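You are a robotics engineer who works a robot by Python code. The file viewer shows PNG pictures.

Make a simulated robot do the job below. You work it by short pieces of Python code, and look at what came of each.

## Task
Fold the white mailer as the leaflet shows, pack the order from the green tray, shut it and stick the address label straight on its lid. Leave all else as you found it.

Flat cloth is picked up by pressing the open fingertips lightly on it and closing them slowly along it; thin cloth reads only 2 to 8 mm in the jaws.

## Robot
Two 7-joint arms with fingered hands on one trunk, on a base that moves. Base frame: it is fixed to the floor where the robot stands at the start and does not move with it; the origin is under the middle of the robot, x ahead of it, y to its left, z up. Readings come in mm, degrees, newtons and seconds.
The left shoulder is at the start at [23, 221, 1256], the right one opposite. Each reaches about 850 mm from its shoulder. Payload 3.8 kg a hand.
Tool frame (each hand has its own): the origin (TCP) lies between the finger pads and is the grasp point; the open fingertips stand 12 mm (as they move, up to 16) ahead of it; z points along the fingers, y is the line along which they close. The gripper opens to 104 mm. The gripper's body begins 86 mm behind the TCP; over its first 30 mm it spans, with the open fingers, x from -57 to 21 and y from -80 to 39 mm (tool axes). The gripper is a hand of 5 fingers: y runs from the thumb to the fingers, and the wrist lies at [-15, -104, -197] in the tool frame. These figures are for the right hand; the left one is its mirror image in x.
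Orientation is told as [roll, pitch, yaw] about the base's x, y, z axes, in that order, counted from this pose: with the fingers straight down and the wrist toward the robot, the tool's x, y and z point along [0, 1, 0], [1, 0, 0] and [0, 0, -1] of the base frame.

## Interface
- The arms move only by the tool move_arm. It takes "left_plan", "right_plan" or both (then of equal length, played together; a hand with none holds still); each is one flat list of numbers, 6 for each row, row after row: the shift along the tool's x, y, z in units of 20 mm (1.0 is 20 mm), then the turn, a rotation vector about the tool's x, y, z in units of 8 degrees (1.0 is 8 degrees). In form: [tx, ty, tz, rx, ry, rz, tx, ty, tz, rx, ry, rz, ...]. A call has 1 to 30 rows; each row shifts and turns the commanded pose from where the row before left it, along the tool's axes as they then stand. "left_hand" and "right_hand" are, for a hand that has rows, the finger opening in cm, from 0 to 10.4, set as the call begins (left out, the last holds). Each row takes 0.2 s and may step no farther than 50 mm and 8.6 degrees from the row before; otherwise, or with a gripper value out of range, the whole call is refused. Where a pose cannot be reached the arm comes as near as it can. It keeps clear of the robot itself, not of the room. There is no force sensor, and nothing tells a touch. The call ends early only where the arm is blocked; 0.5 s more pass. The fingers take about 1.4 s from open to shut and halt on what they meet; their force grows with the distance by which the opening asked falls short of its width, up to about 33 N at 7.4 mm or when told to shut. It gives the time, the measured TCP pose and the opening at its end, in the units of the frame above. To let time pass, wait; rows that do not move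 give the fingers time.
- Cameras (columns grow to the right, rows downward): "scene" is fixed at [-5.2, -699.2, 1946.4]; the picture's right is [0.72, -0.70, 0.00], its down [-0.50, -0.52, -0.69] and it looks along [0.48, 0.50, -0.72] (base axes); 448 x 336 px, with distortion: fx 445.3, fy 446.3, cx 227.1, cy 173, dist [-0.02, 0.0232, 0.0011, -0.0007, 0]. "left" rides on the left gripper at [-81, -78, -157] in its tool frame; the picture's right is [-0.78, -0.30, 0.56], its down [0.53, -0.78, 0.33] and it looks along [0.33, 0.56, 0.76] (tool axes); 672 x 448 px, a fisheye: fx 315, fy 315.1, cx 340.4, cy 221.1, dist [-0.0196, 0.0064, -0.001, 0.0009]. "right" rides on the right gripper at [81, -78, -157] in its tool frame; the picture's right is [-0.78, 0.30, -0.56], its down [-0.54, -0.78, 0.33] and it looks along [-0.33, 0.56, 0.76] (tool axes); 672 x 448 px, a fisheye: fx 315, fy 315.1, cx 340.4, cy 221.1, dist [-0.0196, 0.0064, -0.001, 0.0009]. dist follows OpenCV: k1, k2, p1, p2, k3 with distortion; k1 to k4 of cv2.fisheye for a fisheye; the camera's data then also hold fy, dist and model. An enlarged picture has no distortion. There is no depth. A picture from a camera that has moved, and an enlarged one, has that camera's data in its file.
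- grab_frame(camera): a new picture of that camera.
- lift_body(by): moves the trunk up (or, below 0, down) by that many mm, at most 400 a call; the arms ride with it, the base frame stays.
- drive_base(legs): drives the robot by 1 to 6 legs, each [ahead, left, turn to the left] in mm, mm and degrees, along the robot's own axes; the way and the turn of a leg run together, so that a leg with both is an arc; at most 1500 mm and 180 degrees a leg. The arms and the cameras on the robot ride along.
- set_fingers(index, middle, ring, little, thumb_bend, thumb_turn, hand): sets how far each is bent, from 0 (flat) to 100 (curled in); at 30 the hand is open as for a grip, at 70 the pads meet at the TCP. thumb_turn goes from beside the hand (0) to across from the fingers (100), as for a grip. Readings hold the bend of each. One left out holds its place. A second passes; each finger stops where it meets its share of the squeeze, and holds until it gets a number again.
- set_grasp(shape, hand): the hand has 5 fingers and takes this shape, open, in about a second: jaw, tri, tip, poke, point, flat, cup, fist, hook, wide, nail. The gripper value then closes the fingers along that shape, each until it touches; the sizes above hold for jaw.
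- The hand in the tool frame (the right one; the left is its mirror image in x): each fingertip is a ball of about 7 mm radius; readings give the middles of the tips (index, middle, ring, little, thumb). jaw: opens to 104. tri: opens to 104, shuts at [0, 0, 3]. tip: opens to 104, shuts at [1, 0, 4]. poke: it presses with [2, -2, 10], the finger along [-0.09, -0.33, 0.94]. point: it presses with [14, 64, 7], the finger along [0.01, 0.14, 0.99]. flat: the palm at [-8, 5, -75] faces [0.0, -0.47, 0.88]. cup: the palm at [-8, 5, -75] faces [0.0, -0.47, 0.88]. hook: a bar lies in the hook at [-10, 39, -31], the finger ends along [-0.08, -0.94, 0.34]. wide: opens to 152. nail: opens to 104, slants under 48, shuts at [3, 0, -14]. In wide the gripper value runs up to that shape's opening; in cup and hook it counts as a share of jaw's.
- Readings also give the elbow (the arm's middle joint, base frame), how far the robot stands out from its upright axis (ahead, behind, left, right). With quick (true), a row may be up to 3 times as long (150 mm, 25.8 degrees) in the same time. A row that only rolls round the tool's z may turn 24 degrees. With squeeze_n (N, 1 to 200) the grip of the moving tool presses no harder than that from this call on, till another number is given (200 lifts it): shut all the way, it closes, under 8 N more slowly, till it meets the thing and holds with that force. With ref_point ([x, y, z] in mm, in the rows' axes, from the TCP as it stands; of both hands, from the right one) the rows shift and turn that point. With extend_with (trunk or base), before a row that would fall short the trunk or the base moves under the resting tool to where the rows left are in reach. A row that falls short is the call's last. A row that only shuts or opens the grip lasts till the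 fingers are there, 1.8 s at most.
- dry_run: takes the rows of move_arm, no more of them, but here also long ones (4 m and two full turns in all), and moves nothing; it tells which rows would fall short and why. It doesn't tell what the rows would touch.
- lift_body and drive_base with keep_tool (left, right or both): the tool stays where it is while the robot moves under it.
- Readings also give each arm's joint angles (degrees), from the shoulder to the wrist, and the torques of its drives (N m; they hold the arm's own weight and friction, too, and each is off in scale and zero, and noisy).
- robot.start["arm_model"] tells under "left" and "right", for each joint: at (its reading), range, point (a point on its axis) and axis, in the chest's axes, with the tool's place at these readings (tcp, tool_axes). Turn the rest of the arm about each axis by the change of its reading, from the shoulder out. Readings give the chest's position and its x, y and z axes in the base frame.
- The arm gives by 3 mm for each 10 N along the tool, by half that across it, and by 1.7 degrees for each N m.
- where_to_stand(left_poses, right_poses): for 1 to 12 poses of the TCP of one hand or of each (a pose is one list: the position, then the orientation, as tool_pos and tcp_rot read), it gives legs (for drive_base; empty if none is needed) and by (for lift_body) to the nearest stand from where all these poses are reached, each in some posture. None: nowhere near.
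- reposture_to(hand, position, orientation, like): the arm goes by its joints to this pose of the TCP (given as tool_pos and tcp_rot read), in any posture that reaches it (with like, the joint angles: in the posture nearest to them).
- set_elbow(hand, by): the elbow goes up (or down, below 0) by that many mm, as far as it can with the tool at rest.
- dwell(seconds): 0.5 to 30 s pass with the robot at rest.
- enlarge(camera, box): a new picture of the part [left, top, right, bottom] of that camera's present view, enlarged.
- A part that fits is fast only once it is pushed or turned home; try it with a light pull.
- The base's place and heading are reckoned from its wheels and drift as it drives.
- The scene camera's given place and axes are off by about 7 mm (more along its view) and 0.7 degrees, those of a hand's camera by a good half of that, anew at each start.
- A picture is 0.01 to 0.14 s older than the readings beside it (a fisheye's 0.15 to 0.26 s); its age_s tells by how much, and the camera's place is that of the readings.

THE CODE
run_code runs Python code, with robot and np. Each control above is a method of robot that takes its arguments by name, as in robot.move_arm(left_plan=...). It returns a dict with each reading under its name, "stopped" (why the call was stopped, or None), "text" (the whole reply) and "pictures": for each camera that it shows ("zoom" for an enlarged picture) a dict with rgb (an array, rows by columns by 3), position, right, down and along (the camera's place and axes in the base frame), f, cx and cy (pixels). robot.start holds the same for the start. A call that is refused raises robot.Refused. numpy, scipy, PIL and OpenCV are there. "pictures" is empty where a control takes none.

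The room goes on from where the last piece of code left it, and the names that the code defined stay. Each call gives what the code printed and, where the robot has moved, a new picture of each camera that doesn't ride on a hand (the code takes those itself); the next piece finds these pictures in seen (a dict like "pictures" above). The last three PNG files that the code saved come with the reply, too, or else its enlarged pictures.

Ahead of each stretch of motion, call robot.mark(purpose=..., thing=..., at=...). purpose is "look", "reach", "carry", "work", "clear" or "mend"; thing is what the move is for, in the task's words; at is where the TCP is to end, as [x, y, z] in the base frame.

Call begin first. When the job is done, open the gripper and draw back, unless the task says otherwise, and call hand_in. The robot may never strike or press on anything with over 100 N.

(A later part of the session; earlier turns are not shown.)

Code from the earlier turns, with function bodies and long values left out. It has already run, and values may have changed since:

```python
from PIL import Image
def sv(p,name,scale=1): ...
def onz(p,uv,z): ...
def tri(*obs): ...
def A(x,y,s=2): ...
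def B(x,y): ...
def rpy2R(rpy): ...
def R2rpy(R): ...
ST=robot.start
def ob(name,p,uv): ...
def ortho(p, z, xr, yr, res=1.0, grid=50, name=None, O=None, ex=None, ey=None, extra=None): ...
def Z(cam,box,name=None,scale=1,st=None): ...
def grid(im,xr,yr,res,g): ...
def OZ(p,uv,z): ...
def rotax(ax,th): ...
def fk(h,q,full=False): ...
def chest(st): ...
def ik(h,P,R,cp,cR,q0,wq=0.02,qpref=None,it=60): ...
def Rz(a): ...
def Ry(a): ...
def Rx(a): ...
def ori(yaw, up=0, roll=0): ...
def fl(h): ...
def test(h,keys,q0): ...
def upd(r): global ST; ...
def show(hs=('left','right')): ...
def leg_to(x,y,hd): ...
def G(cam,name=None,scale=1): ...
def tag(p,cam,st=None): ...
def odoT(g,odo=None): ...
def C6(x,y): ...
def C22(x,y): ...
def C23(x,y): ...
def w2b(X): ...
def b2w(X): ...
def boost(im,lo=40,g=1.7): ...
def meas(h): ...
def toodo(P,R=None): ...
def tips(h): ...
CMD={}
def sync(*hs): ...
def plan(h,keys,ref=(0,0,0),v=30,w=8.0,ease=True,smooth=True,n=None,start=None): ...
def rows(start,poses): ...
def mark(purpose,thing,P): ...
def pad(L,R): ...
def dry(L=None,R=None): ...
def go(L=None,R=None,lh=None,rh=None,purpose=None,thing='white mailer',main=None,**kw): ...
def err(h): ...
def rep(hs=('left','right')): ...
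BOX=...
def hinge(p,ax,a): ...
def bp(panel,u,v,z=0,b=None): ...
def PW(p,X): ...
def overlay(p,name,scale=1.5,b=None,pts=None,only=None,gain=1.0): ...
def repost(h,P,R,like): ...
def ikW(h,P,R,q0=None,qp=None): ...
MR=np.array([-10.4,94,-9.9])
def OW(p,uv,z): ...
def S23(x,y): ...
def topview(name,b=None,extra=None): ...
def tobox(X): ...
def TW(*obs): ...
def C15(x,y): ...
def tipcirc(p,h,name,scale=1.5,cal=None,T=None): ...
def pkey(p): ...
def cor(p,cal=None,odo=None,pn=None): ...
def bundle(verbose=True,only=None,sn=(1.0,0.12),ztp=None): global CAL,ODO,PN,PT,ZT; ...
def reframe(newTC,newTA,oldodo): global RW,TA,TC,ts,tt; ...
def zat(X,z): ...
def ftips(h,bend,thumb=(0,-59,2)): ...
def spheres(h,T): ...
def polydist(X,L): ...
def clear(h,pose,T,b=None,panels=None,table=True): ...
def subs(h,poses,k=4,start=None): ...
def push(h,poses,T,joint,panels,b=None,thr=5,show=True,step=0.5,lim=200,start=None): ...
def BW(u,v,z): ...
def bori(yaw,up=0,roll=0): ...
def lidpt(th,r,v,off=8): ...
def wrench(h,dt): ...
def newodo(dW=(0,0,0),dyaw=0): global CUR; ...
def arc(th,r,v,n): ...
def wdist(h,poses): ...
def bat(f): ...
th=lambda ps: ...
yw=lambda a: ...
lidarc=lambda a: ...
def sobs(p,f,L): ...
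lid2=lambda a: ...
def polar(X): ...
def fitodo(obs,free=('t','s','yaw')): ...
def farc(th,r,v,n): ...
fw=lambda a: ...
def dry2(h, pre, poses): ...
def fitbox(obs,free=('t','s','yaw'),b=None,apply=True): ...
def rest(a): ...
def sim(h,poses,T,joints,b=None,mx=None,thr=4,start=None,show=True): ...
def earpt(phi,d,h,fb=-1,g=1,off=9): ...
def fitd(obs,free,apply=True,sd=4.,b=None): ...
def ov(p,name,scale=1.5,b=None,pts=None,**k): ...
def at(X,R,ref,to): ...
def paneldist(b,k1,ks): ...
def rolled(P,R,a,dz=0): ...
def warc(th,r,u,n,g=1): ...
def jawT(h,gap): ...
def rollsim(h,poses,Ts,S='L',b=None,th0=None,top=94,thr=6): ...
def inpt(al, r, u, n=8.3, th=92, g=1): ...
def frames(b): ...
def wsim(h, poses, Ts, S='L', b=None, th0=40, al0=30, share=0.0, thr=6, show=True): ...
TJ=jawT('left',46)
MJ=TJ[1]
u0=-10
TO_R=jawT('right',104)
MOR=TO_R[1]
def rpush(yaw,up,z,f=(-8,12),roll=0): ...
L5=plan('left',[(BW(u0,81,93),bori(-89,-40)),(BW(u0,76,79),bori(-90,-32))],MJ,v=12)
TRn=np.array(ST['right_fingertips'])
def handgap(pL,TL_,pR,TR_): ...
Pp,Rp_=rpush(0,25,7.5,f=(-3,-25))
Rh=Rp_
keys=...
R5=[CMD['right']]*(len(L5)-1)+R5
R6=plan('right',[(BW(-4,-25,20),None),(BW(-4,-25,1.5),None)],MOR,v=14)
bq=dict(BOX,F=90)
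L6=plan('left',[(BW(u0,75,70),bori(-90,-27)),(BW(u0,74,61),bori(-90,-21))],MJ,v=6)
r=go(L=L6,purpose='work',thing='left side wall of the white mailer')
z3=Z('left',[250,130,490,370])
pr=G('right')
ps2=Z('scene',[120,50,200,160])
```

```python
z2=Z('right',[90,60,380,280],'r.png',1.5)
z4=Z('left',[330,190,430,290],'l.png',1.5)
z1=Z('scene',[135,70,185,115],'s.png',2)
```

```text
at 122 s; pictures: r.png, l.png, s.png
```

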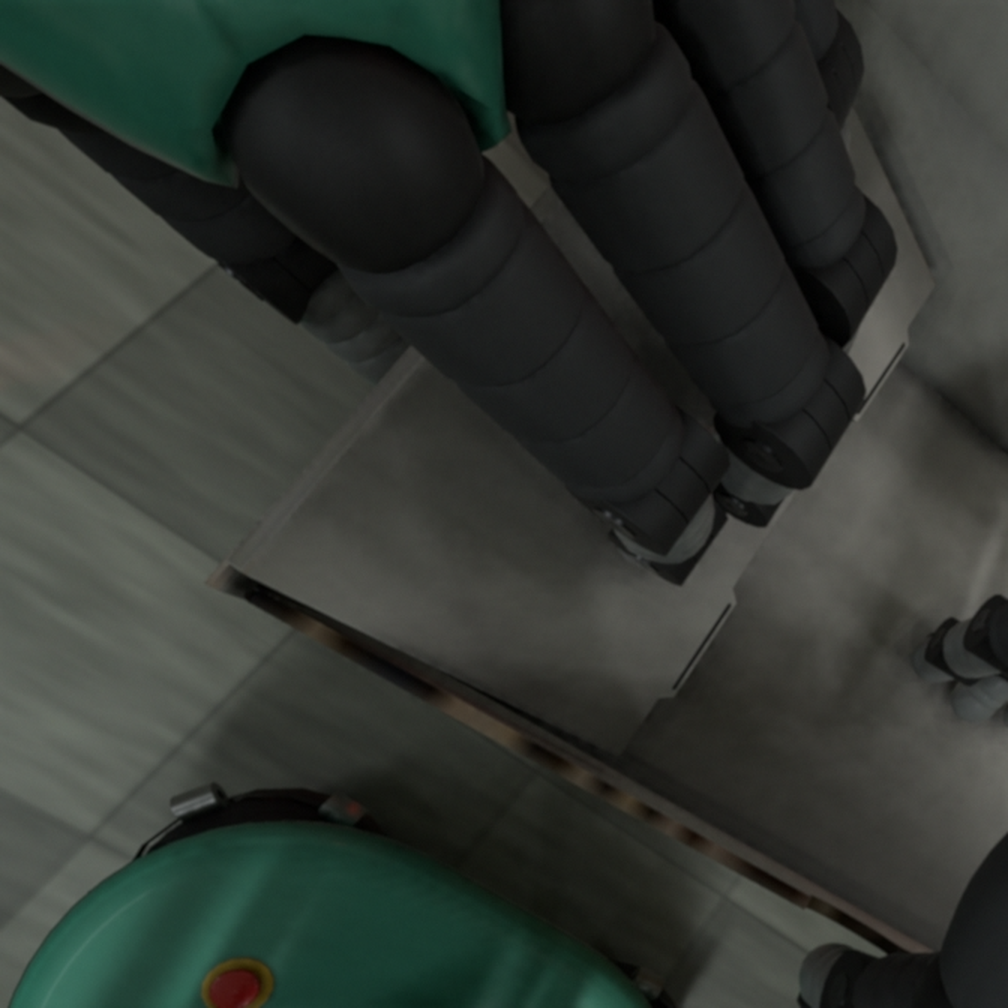

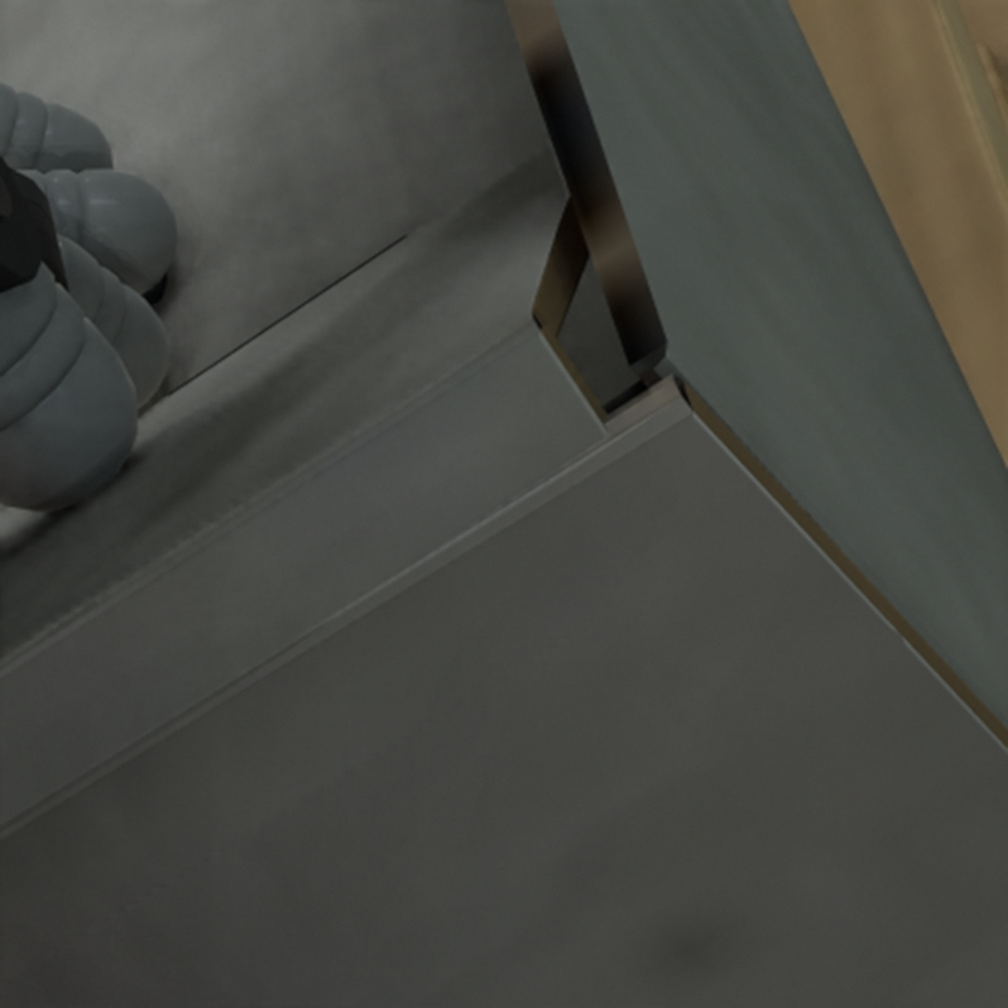

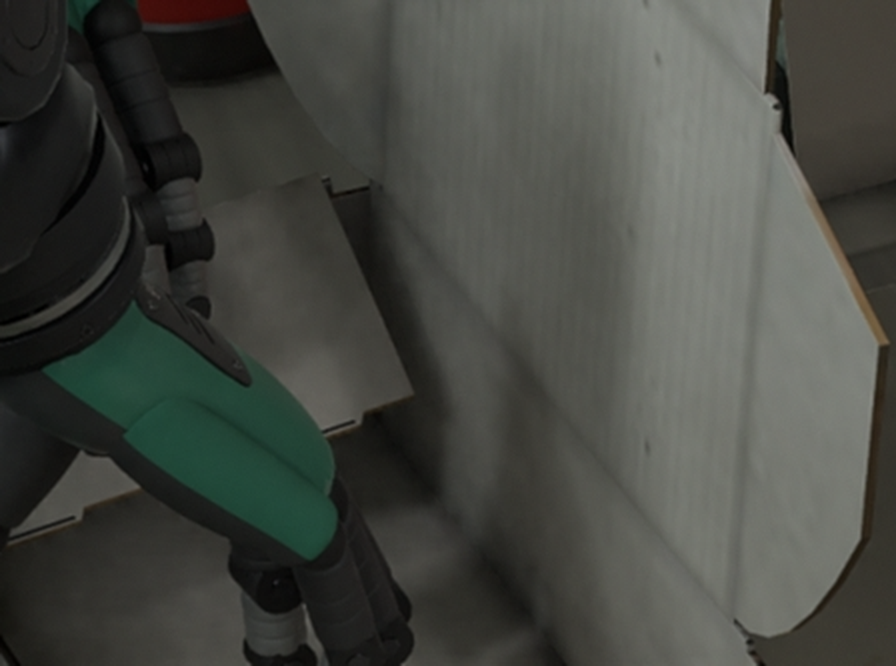

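```python
L7=plan('left',[(BW(-16,108,42),bori(-90,-10))],(0,0,3),v=5)
print(len(L7),np.round(tobox(CMD['left'][0]+CMD['left'][1]@[0,0,3])))
r=go(L=L7,lh=2.6,purpose='work',thing='left side wall of the white mailer',squeeze_n=20)
rep()
BOX.update(F=92,aL=150)
z3=Z('left',[250,130,490,370]);z2=Z('right',[90,60,380,280]);z1=Z('scene',[135,70,185,115])
ov(z3,'l.png',1.5,gain=1.5);ov(z2,'r.png',1.5,gain=1.5);ov(z1,'s.png',2,gain=1.5)
print(np.round(tobox(tips('left'))))
```

```text
4 [-21. 102.  51.]
t 123.2 stopped None chest [207.5, 613.9, 1258.8]
left W [22.3 -3.  46.6] [  0.1 -10.3 -85.4] err [-3.9 -3.   1.7] [-0.3 -0.1 -0.3] gap 35.6 bend [55.0, 55.0, 57.0, 59.0, 58.0, 100.0]
   q [28.5, 31.1, -26.9, 89.3, 80.5, -77.8, -63.9] tq [11.63, 4.32, 5.66, 3.53, -0.18, 0.63, -0.13]
   tipsW [[18.4, -29.4, 47.6], [35.4, -28.4, 49.0], [50.8, -24.7, 50.7], [67.0, -19.7, 62.4], [19.8, 16.0, 40.9]]
right W [   0.2 -124.5   36.3] [ 0.2 22.9  5.1] err [3.1 0.3 6.3] [ 0.4 -2.1  0.1] gap 77.4 bend [30.0, 33.0, 30.0, 33.0, 55.0, 97.0]
   q [39.6, 14.7, -50.7, 94.0, 27.9, -96.6, 46.1] tq [5.66, 0.28, -0.98, 0.37, 0.56, -0.72, 0.04]
   tipsW [[50.8, -112.7, 11.3], [50.8, -130.2, 10.6], [58.1, -146.8, 13.3], [61.6, -162.3, 31.3], [-32.3, -123.7, 47.5]]
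[[-26.  79.  48.]
 [ -9.  79.  49.]
 [  6.  81.  51.]
 [ 23.  85.  62.]
 [-21. 124.  41.]]
at 123 s; pictures: scene, l.png, r.png, s.png
```

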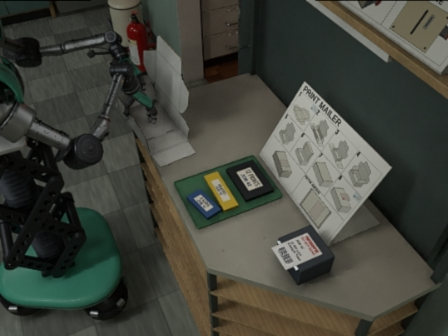

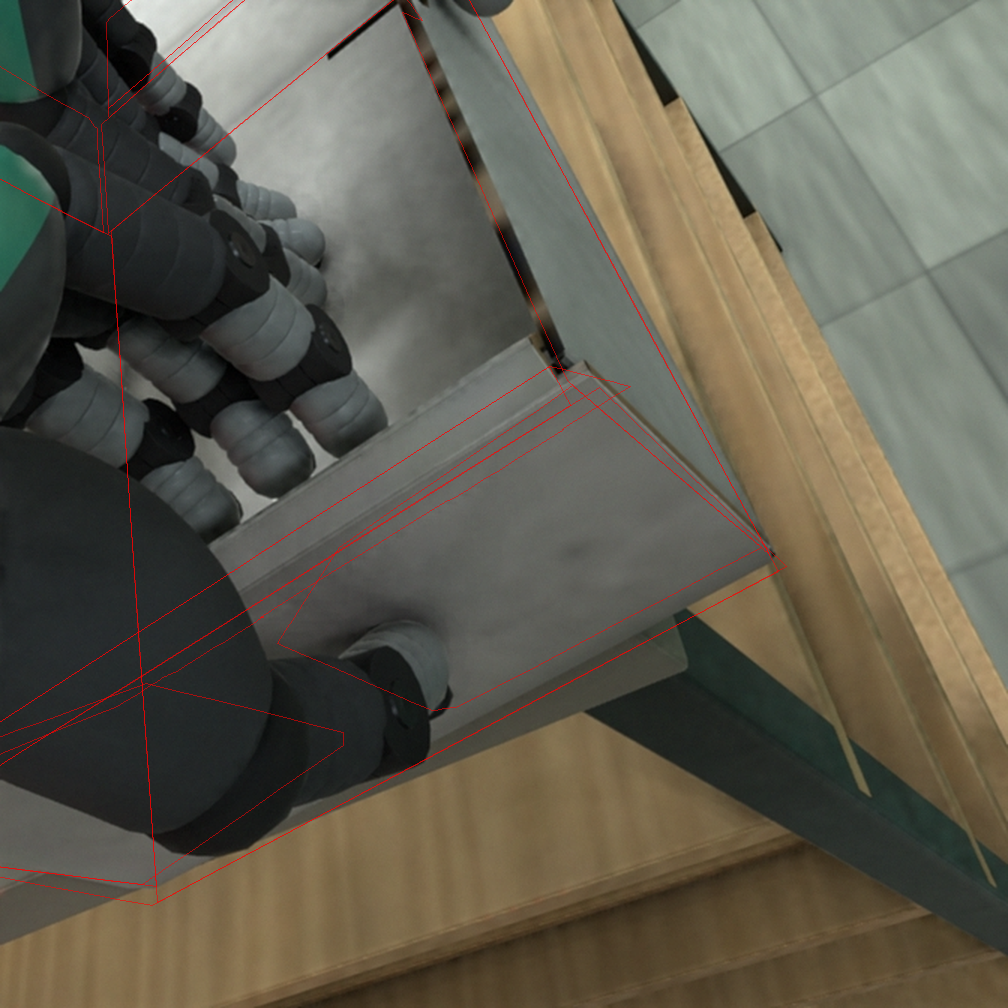

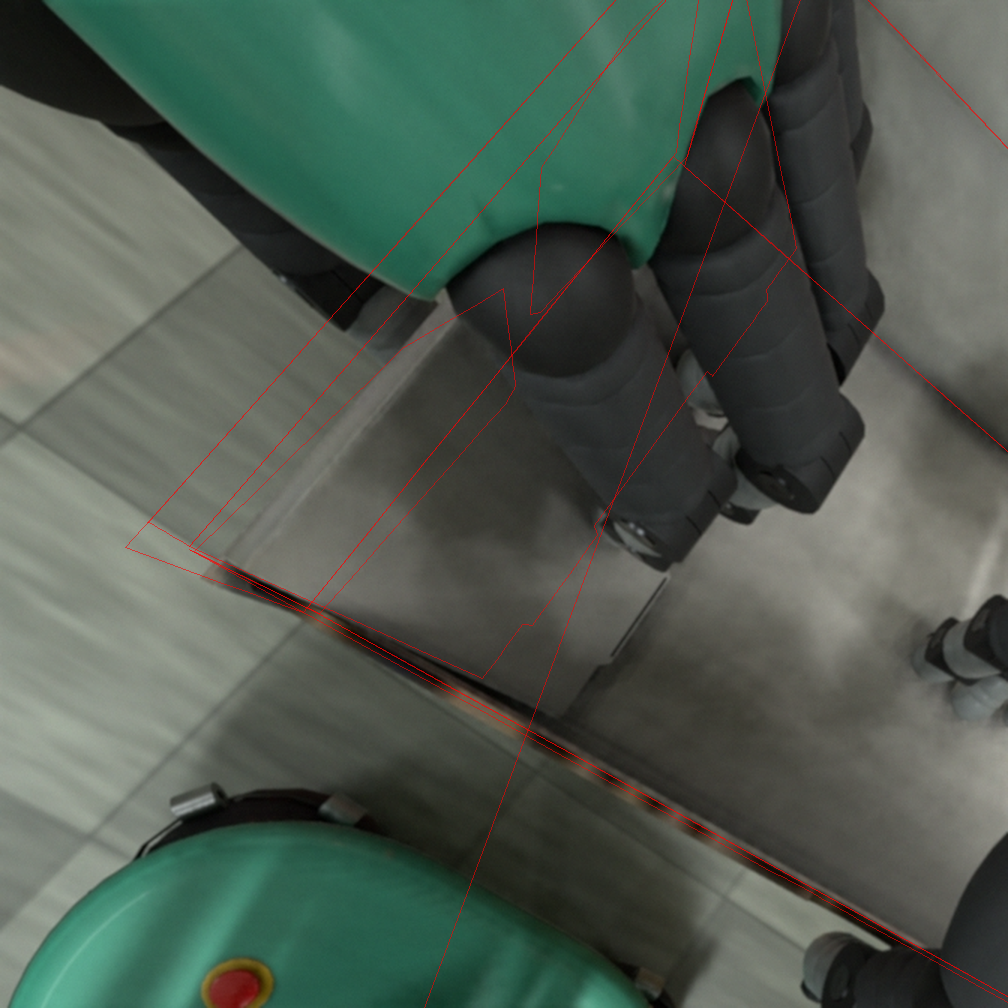

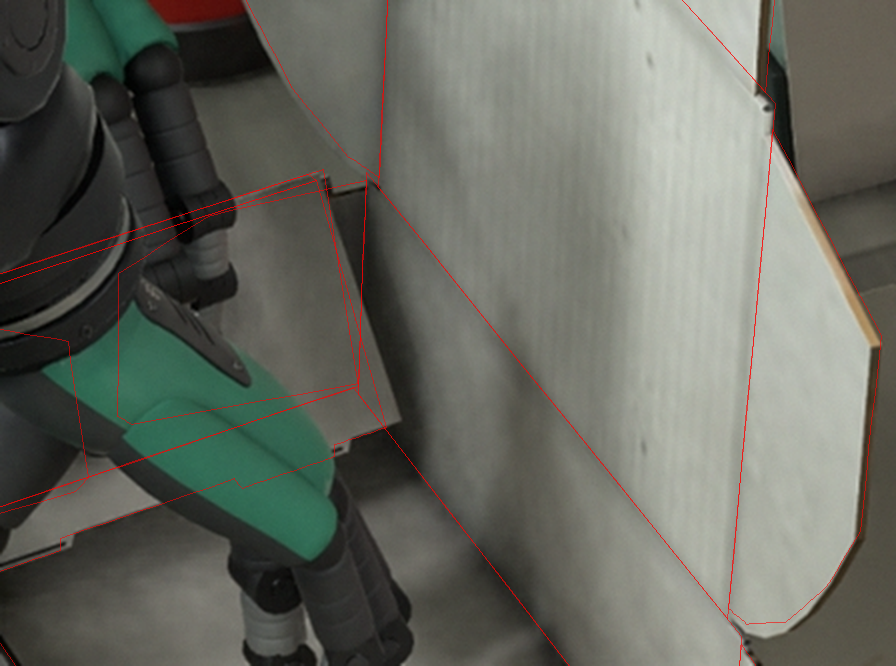

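```python
BOX.update(B=81,F=88,aL=122,oL=92)
print(np.round(tobox(bp('tuck',354,30))))
vq=25
keys=[(BW(-4,-25,14),None),(BW(8,-22,70),bori(0,20)),(BW(55,-5,190),bori(0,10)),(BW(88,12,285),bori(0,3)),(BW(122,22,300),bori(0,0)),(BW(138,vq,285),bori(0,0)),(BW(136,vq,254),bori(0,0))]
R7=[CMD['right']]*2+plan('right',keys,MOR,v=32)
print(len(R7),wdist('right',R7))
for i,ps in enumerate(R7): print(i,np.round(tobox(ps[0]+TO_R[[1,4]]@ps[1].T)).astype(int).tolist(),{k:v for k,v in clear('right',ps,TO_R).items() if v[0]<15},handgap(CMD['left'],TJ,ps,TO_R))
r=dry(R=R7)
```

```text
[120.  30. 275.]
16 [475 475 469 457 449 446 447 450 453 456 461 468 484 506 510 507]
0 [[-4, -25, 1], [-111, -14, 53]] {'base': (-7.8, 'middle', [-4, -25, 0]), 'F': (9.8, 'thumb', [-158, -11, -16]), 'table': (-5.8, 'middle')} (44, 'middle', 'palm')
1 [[-4, -25, 1], [-111, -14, 53]] {'base': (-7.8, 'middle', [-4, -25, 0]), 'F': (9.8, 'thumb', [-158, -11, -16]), 'table': (-5.8, 'middle')} (44, 'middle', 'palm')
2 [[-4, -25, 18], [-111, -14, 69]] {'base': (8.2, 'middle', [-4, -25, 16]), 'table': (10.8, 'middle')} (47, 'middle', 'palm')
3 [[2, -24, 48], [-108, -13, 94]] {} (50, 'middle', 'index')
4 [[10, -21, 77], [-102, -10, 118]] {} (50, 'middle', 'index')
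5 [[20, -18, 105], [-94, -7, 142]] {} (53, 'ring', 'index')
6 [[31, -14, 133], [-84, -3, 165]] {} (63, 'ring', 'index')
7 [[43, -10, 160], [-73, 1, 188]] {} (79, 'little', 'index')
8 [[54, -5, 188], [-63, 6, 211]] {} (97, 'palm', 'index')
9 [[63, -1, 217], [-55, 10, 235]] {} (115, 'palm', 'index')
10 [[70, 3, 246], [-48, 14, 260]] {} (136, 'palm', 'index')
11 [[80, 8, 274], [-39, 19, 284]] {} (159, 'palm', 'index')
12 [[100, 16, 294], [-18, 27, 299]] {} (160, 'wrist', 'thumb')
13 [[128, 23, 297], [9, 34, 299]] {'tuck': (11.0, 'middle', [373, 23, -4])} (154, 'wrist', 'thumb')
14 [[137, 25, 271], [18, 36, 272]] {'tuck': (5.8, 'index', [359, 42, -14])} (137, 'wrist', 'thumb')
15 [[135, 25, 254], [16, 36, 256]] {'tuck': (0.5, 'index', [357, 42, -9])} (125, 'palm', 'thumb')
dry 16 rows: every row is in reach
right fingertips at the last pose, as now bent (base frame): [[834.0, 473.0, 1104.0], [828.0, 457.0, 1103.0], [828.0, 441.0, 1107.0], [819.0, 426.0, 1125.0], [744.0, 493.0, 1105.0]]
at 123 s; pictures: scene
```

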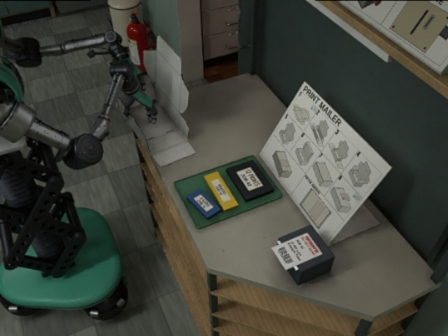

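```python
keys=[(BW(-4,-25,14),None),(BW(8,-22,70),bori(0,20)),(BW(55,-5,190),bori(0,10)),(BW(88,12,288),bori(0,3)),(BW(124,22,304),bori(0,0)),(BW(147,vq,286),bori(0,0)),(BW(145,vq,256),bori(0,0))]
R7=[CMD['right']]*2+plan('right',keys,MOR,v=32)
R8=plan('right',[(BW(107,vq,258),None)],MOR,v=7,start=R7[-1])
r=go(L=[CMD['left']],R=R7,lh=4.2,rh=10.4,purpose='reach',thing='lid of the white mailer',main='right')
if not r['stopped']: r=go(R=R8,purpose='mend',thing='back wall of the white mailer')
rep()
BOX.update(B=87)
z3=Z('left',[250,130,490,370]);pr=G('right');ps2=Z('scene',[110,20,200,140])
ov(z3,'l.png',1.5,gain=1.5);ov(pr,'r.png',1.5,gain=1.3);ov(ps2,'s.png',2,gain=1.5)
print(np.round(tobox(tips('left'))))
```

```text
t 129.3 stopped None chest [209.4, 614.8, 1260.0]
left W [24.7 -0.  45. ] [  0.  -10.3 -85.3] err [-1.6 -0.   0.1] [-0.3 -0.  -0.2] gap 40.8 bend [53.0, 55.0, 55.0, 57.0, 55.0, 100.0]
   q [28.5, 31.0, -26.9, 88.9, 80.6, -77.7, -64.3] tq [12.38, 2.52, 4.62, 4.04, 0.66, 0.53, 0.06]
   tipsW [[21.3, -29.6, 46.7], [37.8, -25.3, 47.4], [54.5, -26.2, 50.5], [68.9, -19.6, 61.4], [22.0, 23.4, 38.7]]
right W [ 98.1 -67.6 259.7] [0.2 0.1 4.9] err [ 2.6 -1.3 -2.3] [ 0.2  0.1 -0. ] gap 104.1 bend [30.0, 29.0, 30.0, 30.0, 30.0, 97.0]
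   q [77.4, 13.1, -64.4, 90.5, 41.0, -94.0, 59.2] tq [16.24, -1.78, 6.13, 2.19, -0.67, 0.24, 0.14]
   tipsW [[154.4, -55.5, 256.6], [158.9, -72.9, 255.4], [160.5, -89.7, 260.1], [158.8, -105.6, 278.2], [39.4, -72.6, 257.7]]
[[-23.  79.  47.]
 [ -7.  82.  47.]
 [ 10.  79.  51.]
 [ 25.  85.  61.]
 [-18. 132.  39.]]
at 129 s; pictures: scene, l.png, r.png, s.png
```

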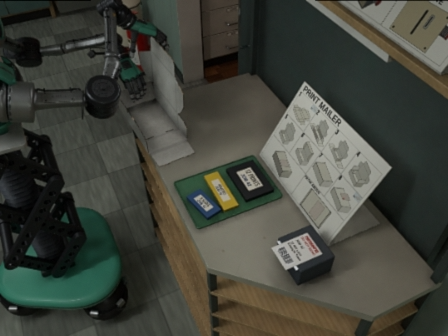

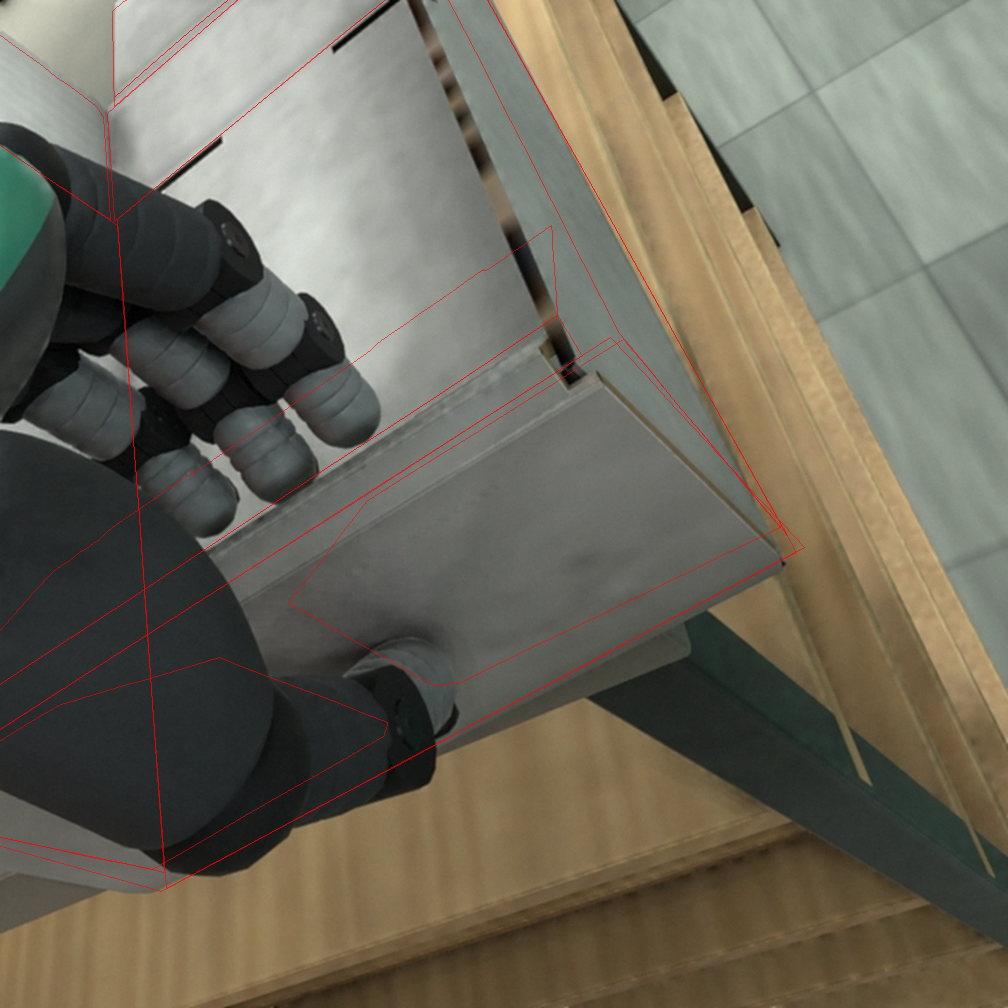

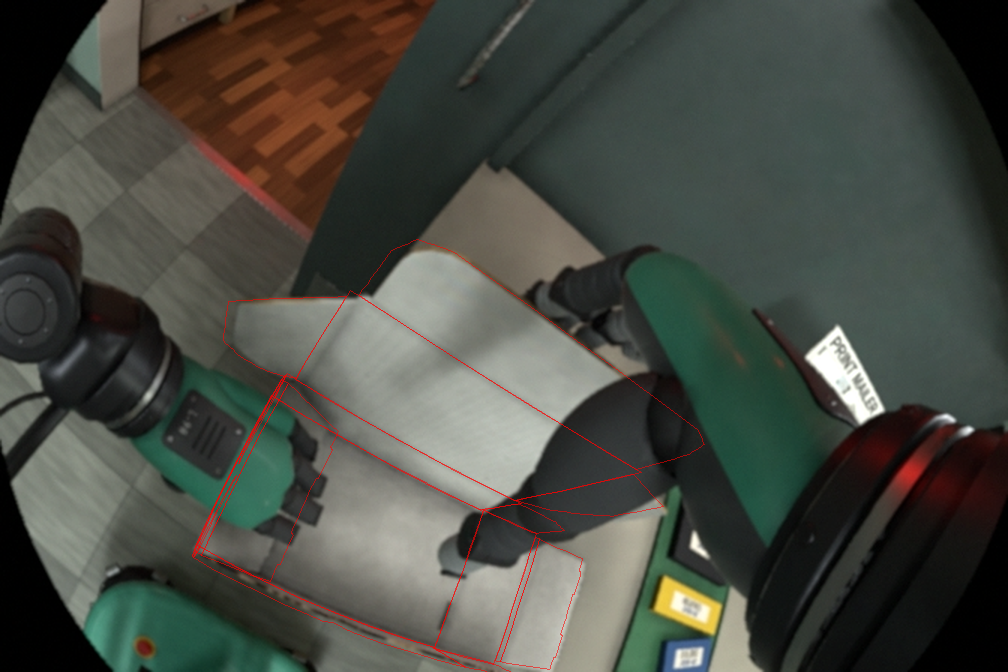

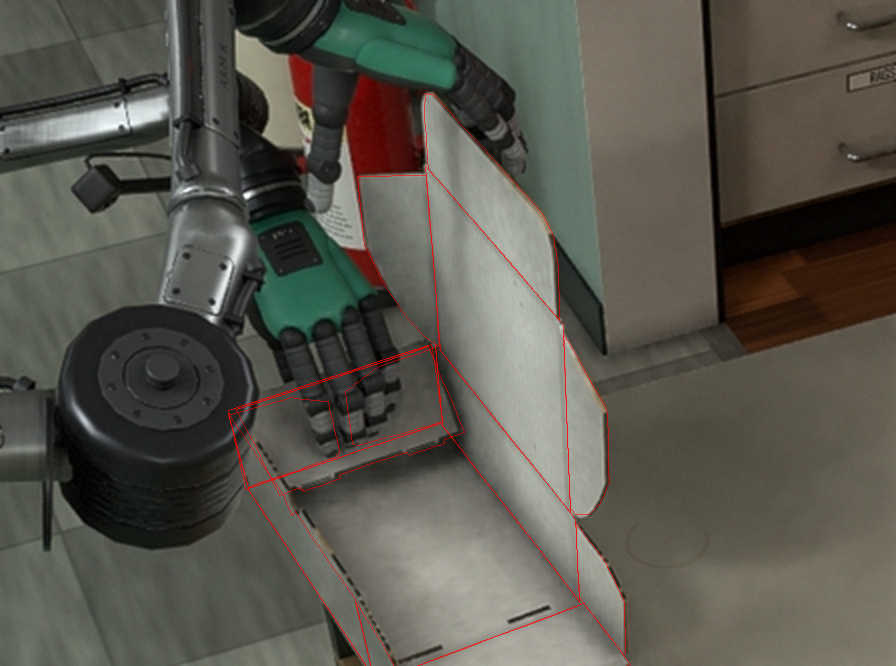

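```python
L7=plan('left',[(BW(-15,113,36),bori(-90,-4)),(BW(-15,115,31),bori(-90,0))],(0,0,3),v=5,ease=False)
print(len(L7))
r=go(L=L7,lh=0,purpose='work',thing='left side wall of the white mailer',squeeze_n=20)
rep()
BOX.update(F=91,aL=180,oL=90,eFL=90,eBL=90)
z3=Z('left',[250,130,490,370]);z2=Z('right',[110,220,290,400]);z1=Z('scene',[130,75,180,120])
sv(z3,'l.png',1.5);sv(z2,'r.png',1.5);ov(z1,'s.png',2,gain=1.8,only=['base'])
print(np.round(tobox(tips('left'))))
```

```text
3
t 130.4 stopped None chest [209.3, 614.6, 1260.0]
left W [25.5  5.9 33.4] [  0.2   0.1 -85. ] err [-1.1 -0.6 -0.6] [ 0.1 -0.2  0.1] gap 31.3 bend [57.0, 56.0, 58.0, 59.0, 60.0, 100.0]
   q [32.3, 31.1, -32.4, 89.7, 72.0, -79.9, -58.0] tq [12.53, 2.81, 4.75, 4.24, 0.36, 0.5, -0.04]
   tipsW [[21.5, -19.5, 29.2], [38.2, -17.4, 29.0], [54.4, -15.0, 34.1], [69.8, -13.3, 46.2], [24.1, 24.9, 32.5]]
right W [ 98.  -67.6 259.6] [0.2 0.1 5. ] err [ 2.5 -1.3 -2.4] [0.2 0.1 0.1] gap 104.1 bend [30.0, 29.0, 30.0, 30.0, 30.0, 97.0]
   q [77.5, 13.0, -64.5, 90.5, 41.0, -94.0, 59.1] tq [16.63, -1.44, 6.18, 2.7, -0.66, 0.23, 0.08]
   tipsW [[154.3, -55.4, 256.5], [158.8, -72.9, 255.3], [160.4, -89.6, 260.0], [158.8, -105.5, 278.1], [39.3, -72.7, 257.6]]
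[[-22.  89.  29.]
 [ -5.  90.  29.]
 [ 11.  91.  34.]
 [ 26.  91.  46.]
 [-16. 133.  32.]]
at 131 s; pictures: scene, l.png, r.png, s.png
```

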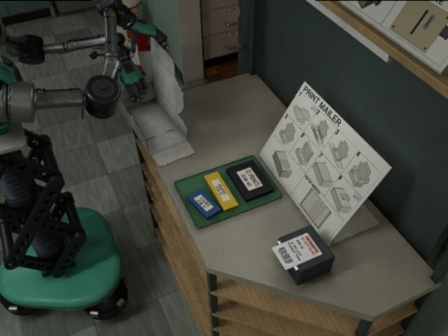

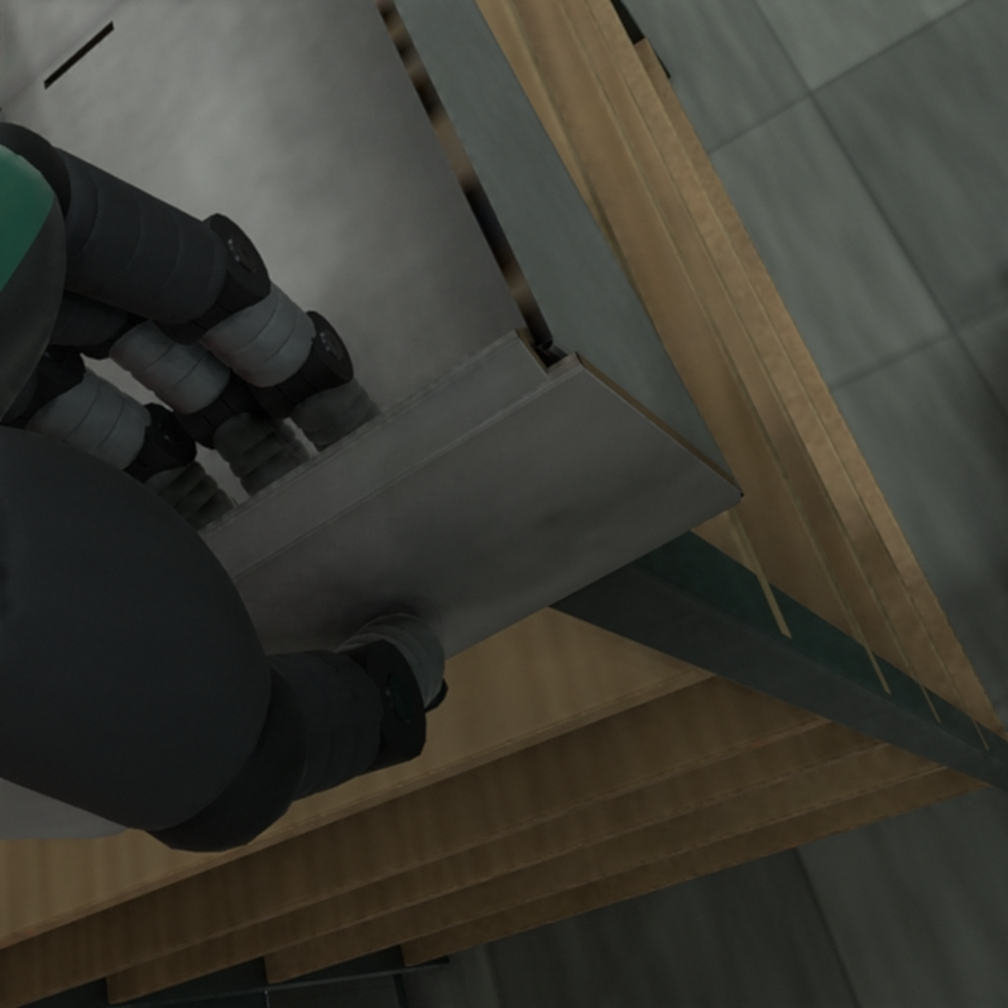

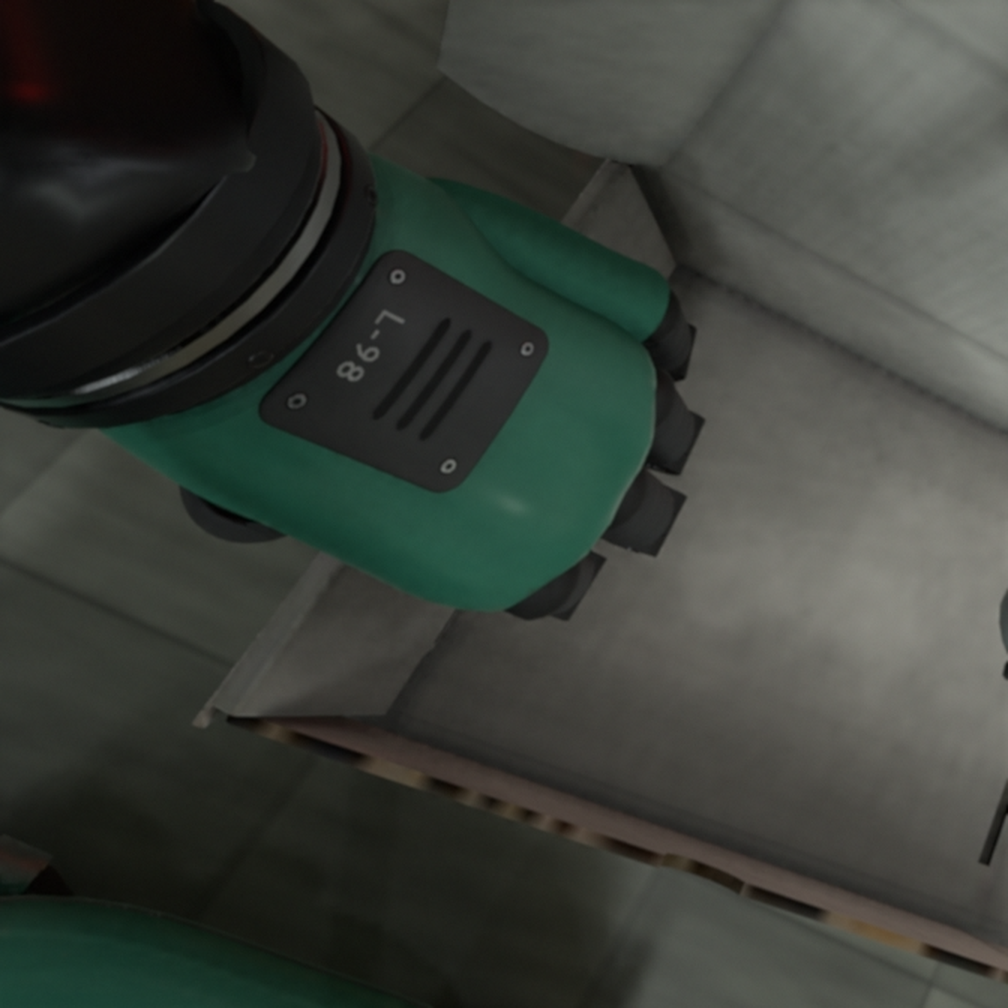

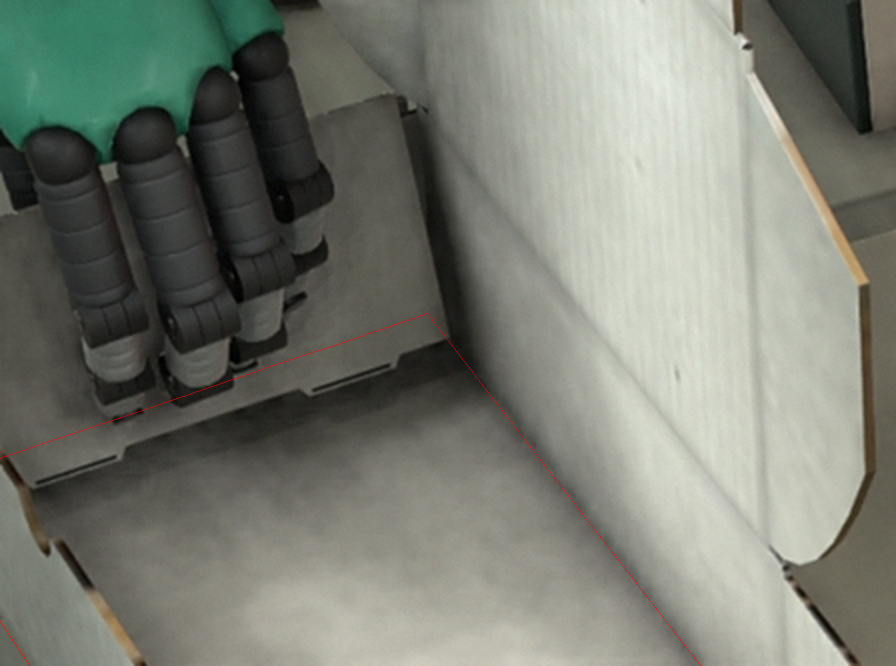

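```python
r=robot.grab_frame(camera='left');print([k for k in r.keys()]); 
upd(r);print(ST['t'],ST['left_finger_gap'],ST['left_bend'],ST['left_fingertips'])
z4=Z('left',[345,185,415,255],'l.png',1.5)
z5=Z('right',[130,320,190,380],'r.png',1.5)
z1=Z('scene',[122,78,172,122]);Image.fromarray(np.clip(z1['rgb']*2.0,0,255).astype('uint8')).resize((896,666),Image.LANCZOS).save('s.png')
```

```text
['stopped', 'text', 'taken', 'pictures']
130.4 31.3 [57.0, 56.0, 58.0, 59.0, 60.0, 100.0] [[-6.3, 24.9, 4.2], [10.6, 24.3, 4.4], [26.9, 23.3, -0.6], [42.5, 23.0, -12.7], [0.3, -19.1, 1.0]]
at 132 s; pictures: l.png, r.png, s.png
```

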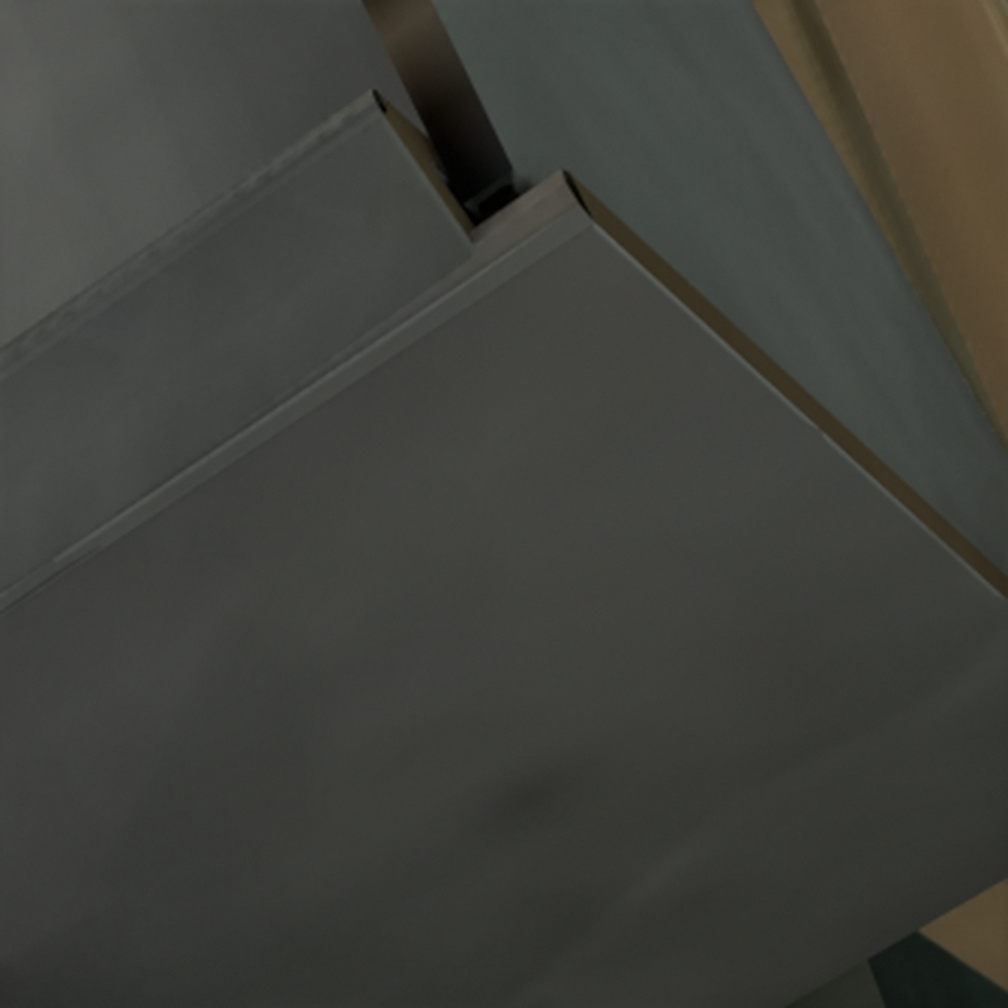

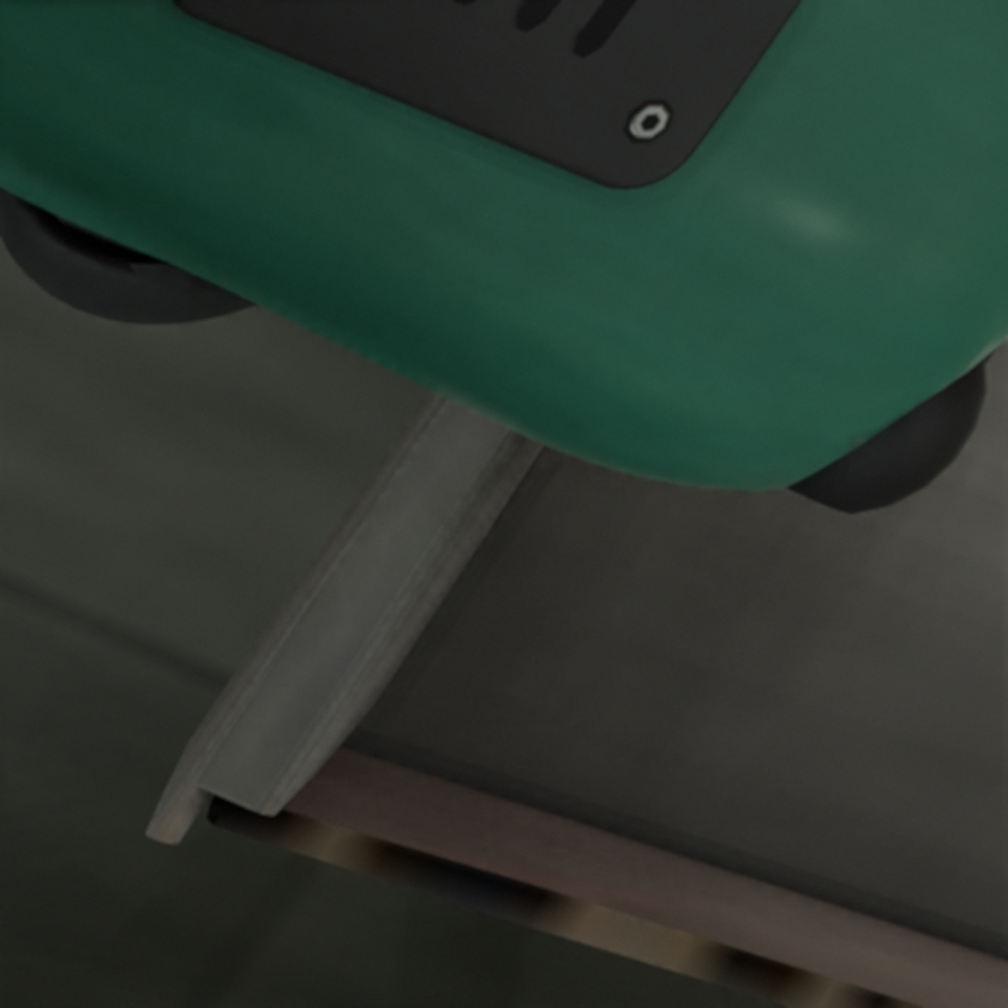

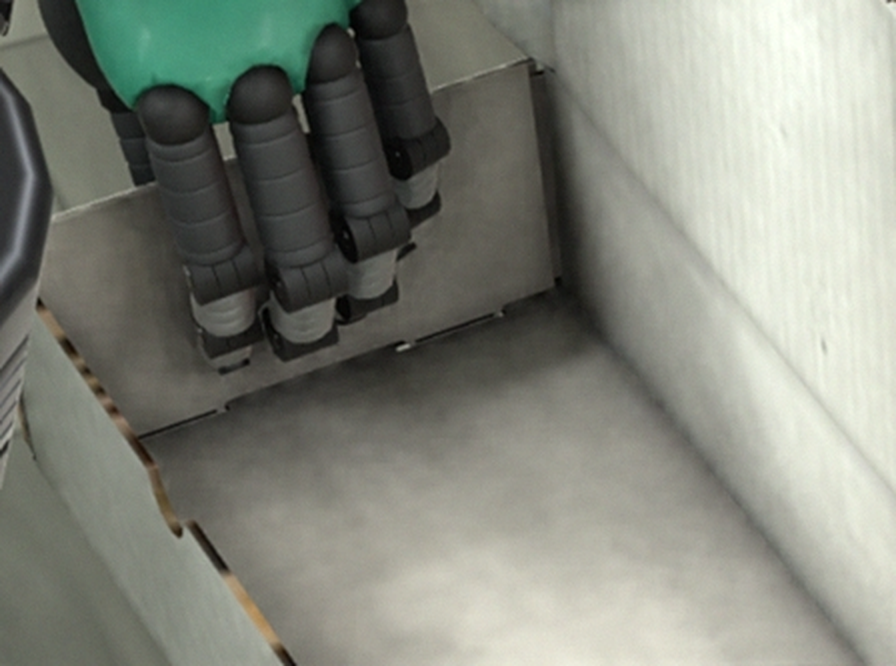

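```python
upd(robot.dwell(seconds=0.5));rep(['left']);print(ST['left_fingertips'])
def sg(p,name,scale,gain):
    im=Image.fromarray(np.clip(p['rgb']*gain,0,255).astype('uint8'));im.resize((int(im.width*scale),int(im.height*scale)),Image.LANCZOS).save(name)
z1=Z('scene',[125,95,160,115]);sg(z1,'s.png',2.5,2.0)
z4=Z('left',[300,150,450,300]);sg(z4,'l.png',1.5,1.8)
z5=Z('right',[110,220,290,400]);sg(z5,'r.png',1.5,1.8)
```

```text
t 132.9 stopped None chest [209.5, 614.8, 1260.0]
left W [25.5  6.  32.9] [  0.1   0.1 -85.2] err [-1.2 -0.4 -1.1] [ 0.1 -0.1 -0.1] gap 15.9 bend [65.0, 65.0, 64.0, 67.0, 66.0, 100.0]
   q [32.3, 31.1, -32.5, 89.6, 72.0, -80.0, -58.1] tq [13.85, 2.16, 5.47, 3.99, 0.55, 0.82, 0.1]
   tipsW [[21.9, -9.4, 29.9], [37.4, -9.0, 30.4], [53.6, -7.9, 33.9], [69.7, -3.5, 45.2], [24.0, 11.9, 33.0]]
[[-4.9, 15.1, 3.0], [10.6, 16.0, 2.5], [26.9, 16.3, -1.0], [43.3, 13.2, -12.2], [-1.0, -6.0, -0.1]]
at 133 s; pictures: scene, s.png, l.png, r.png
```

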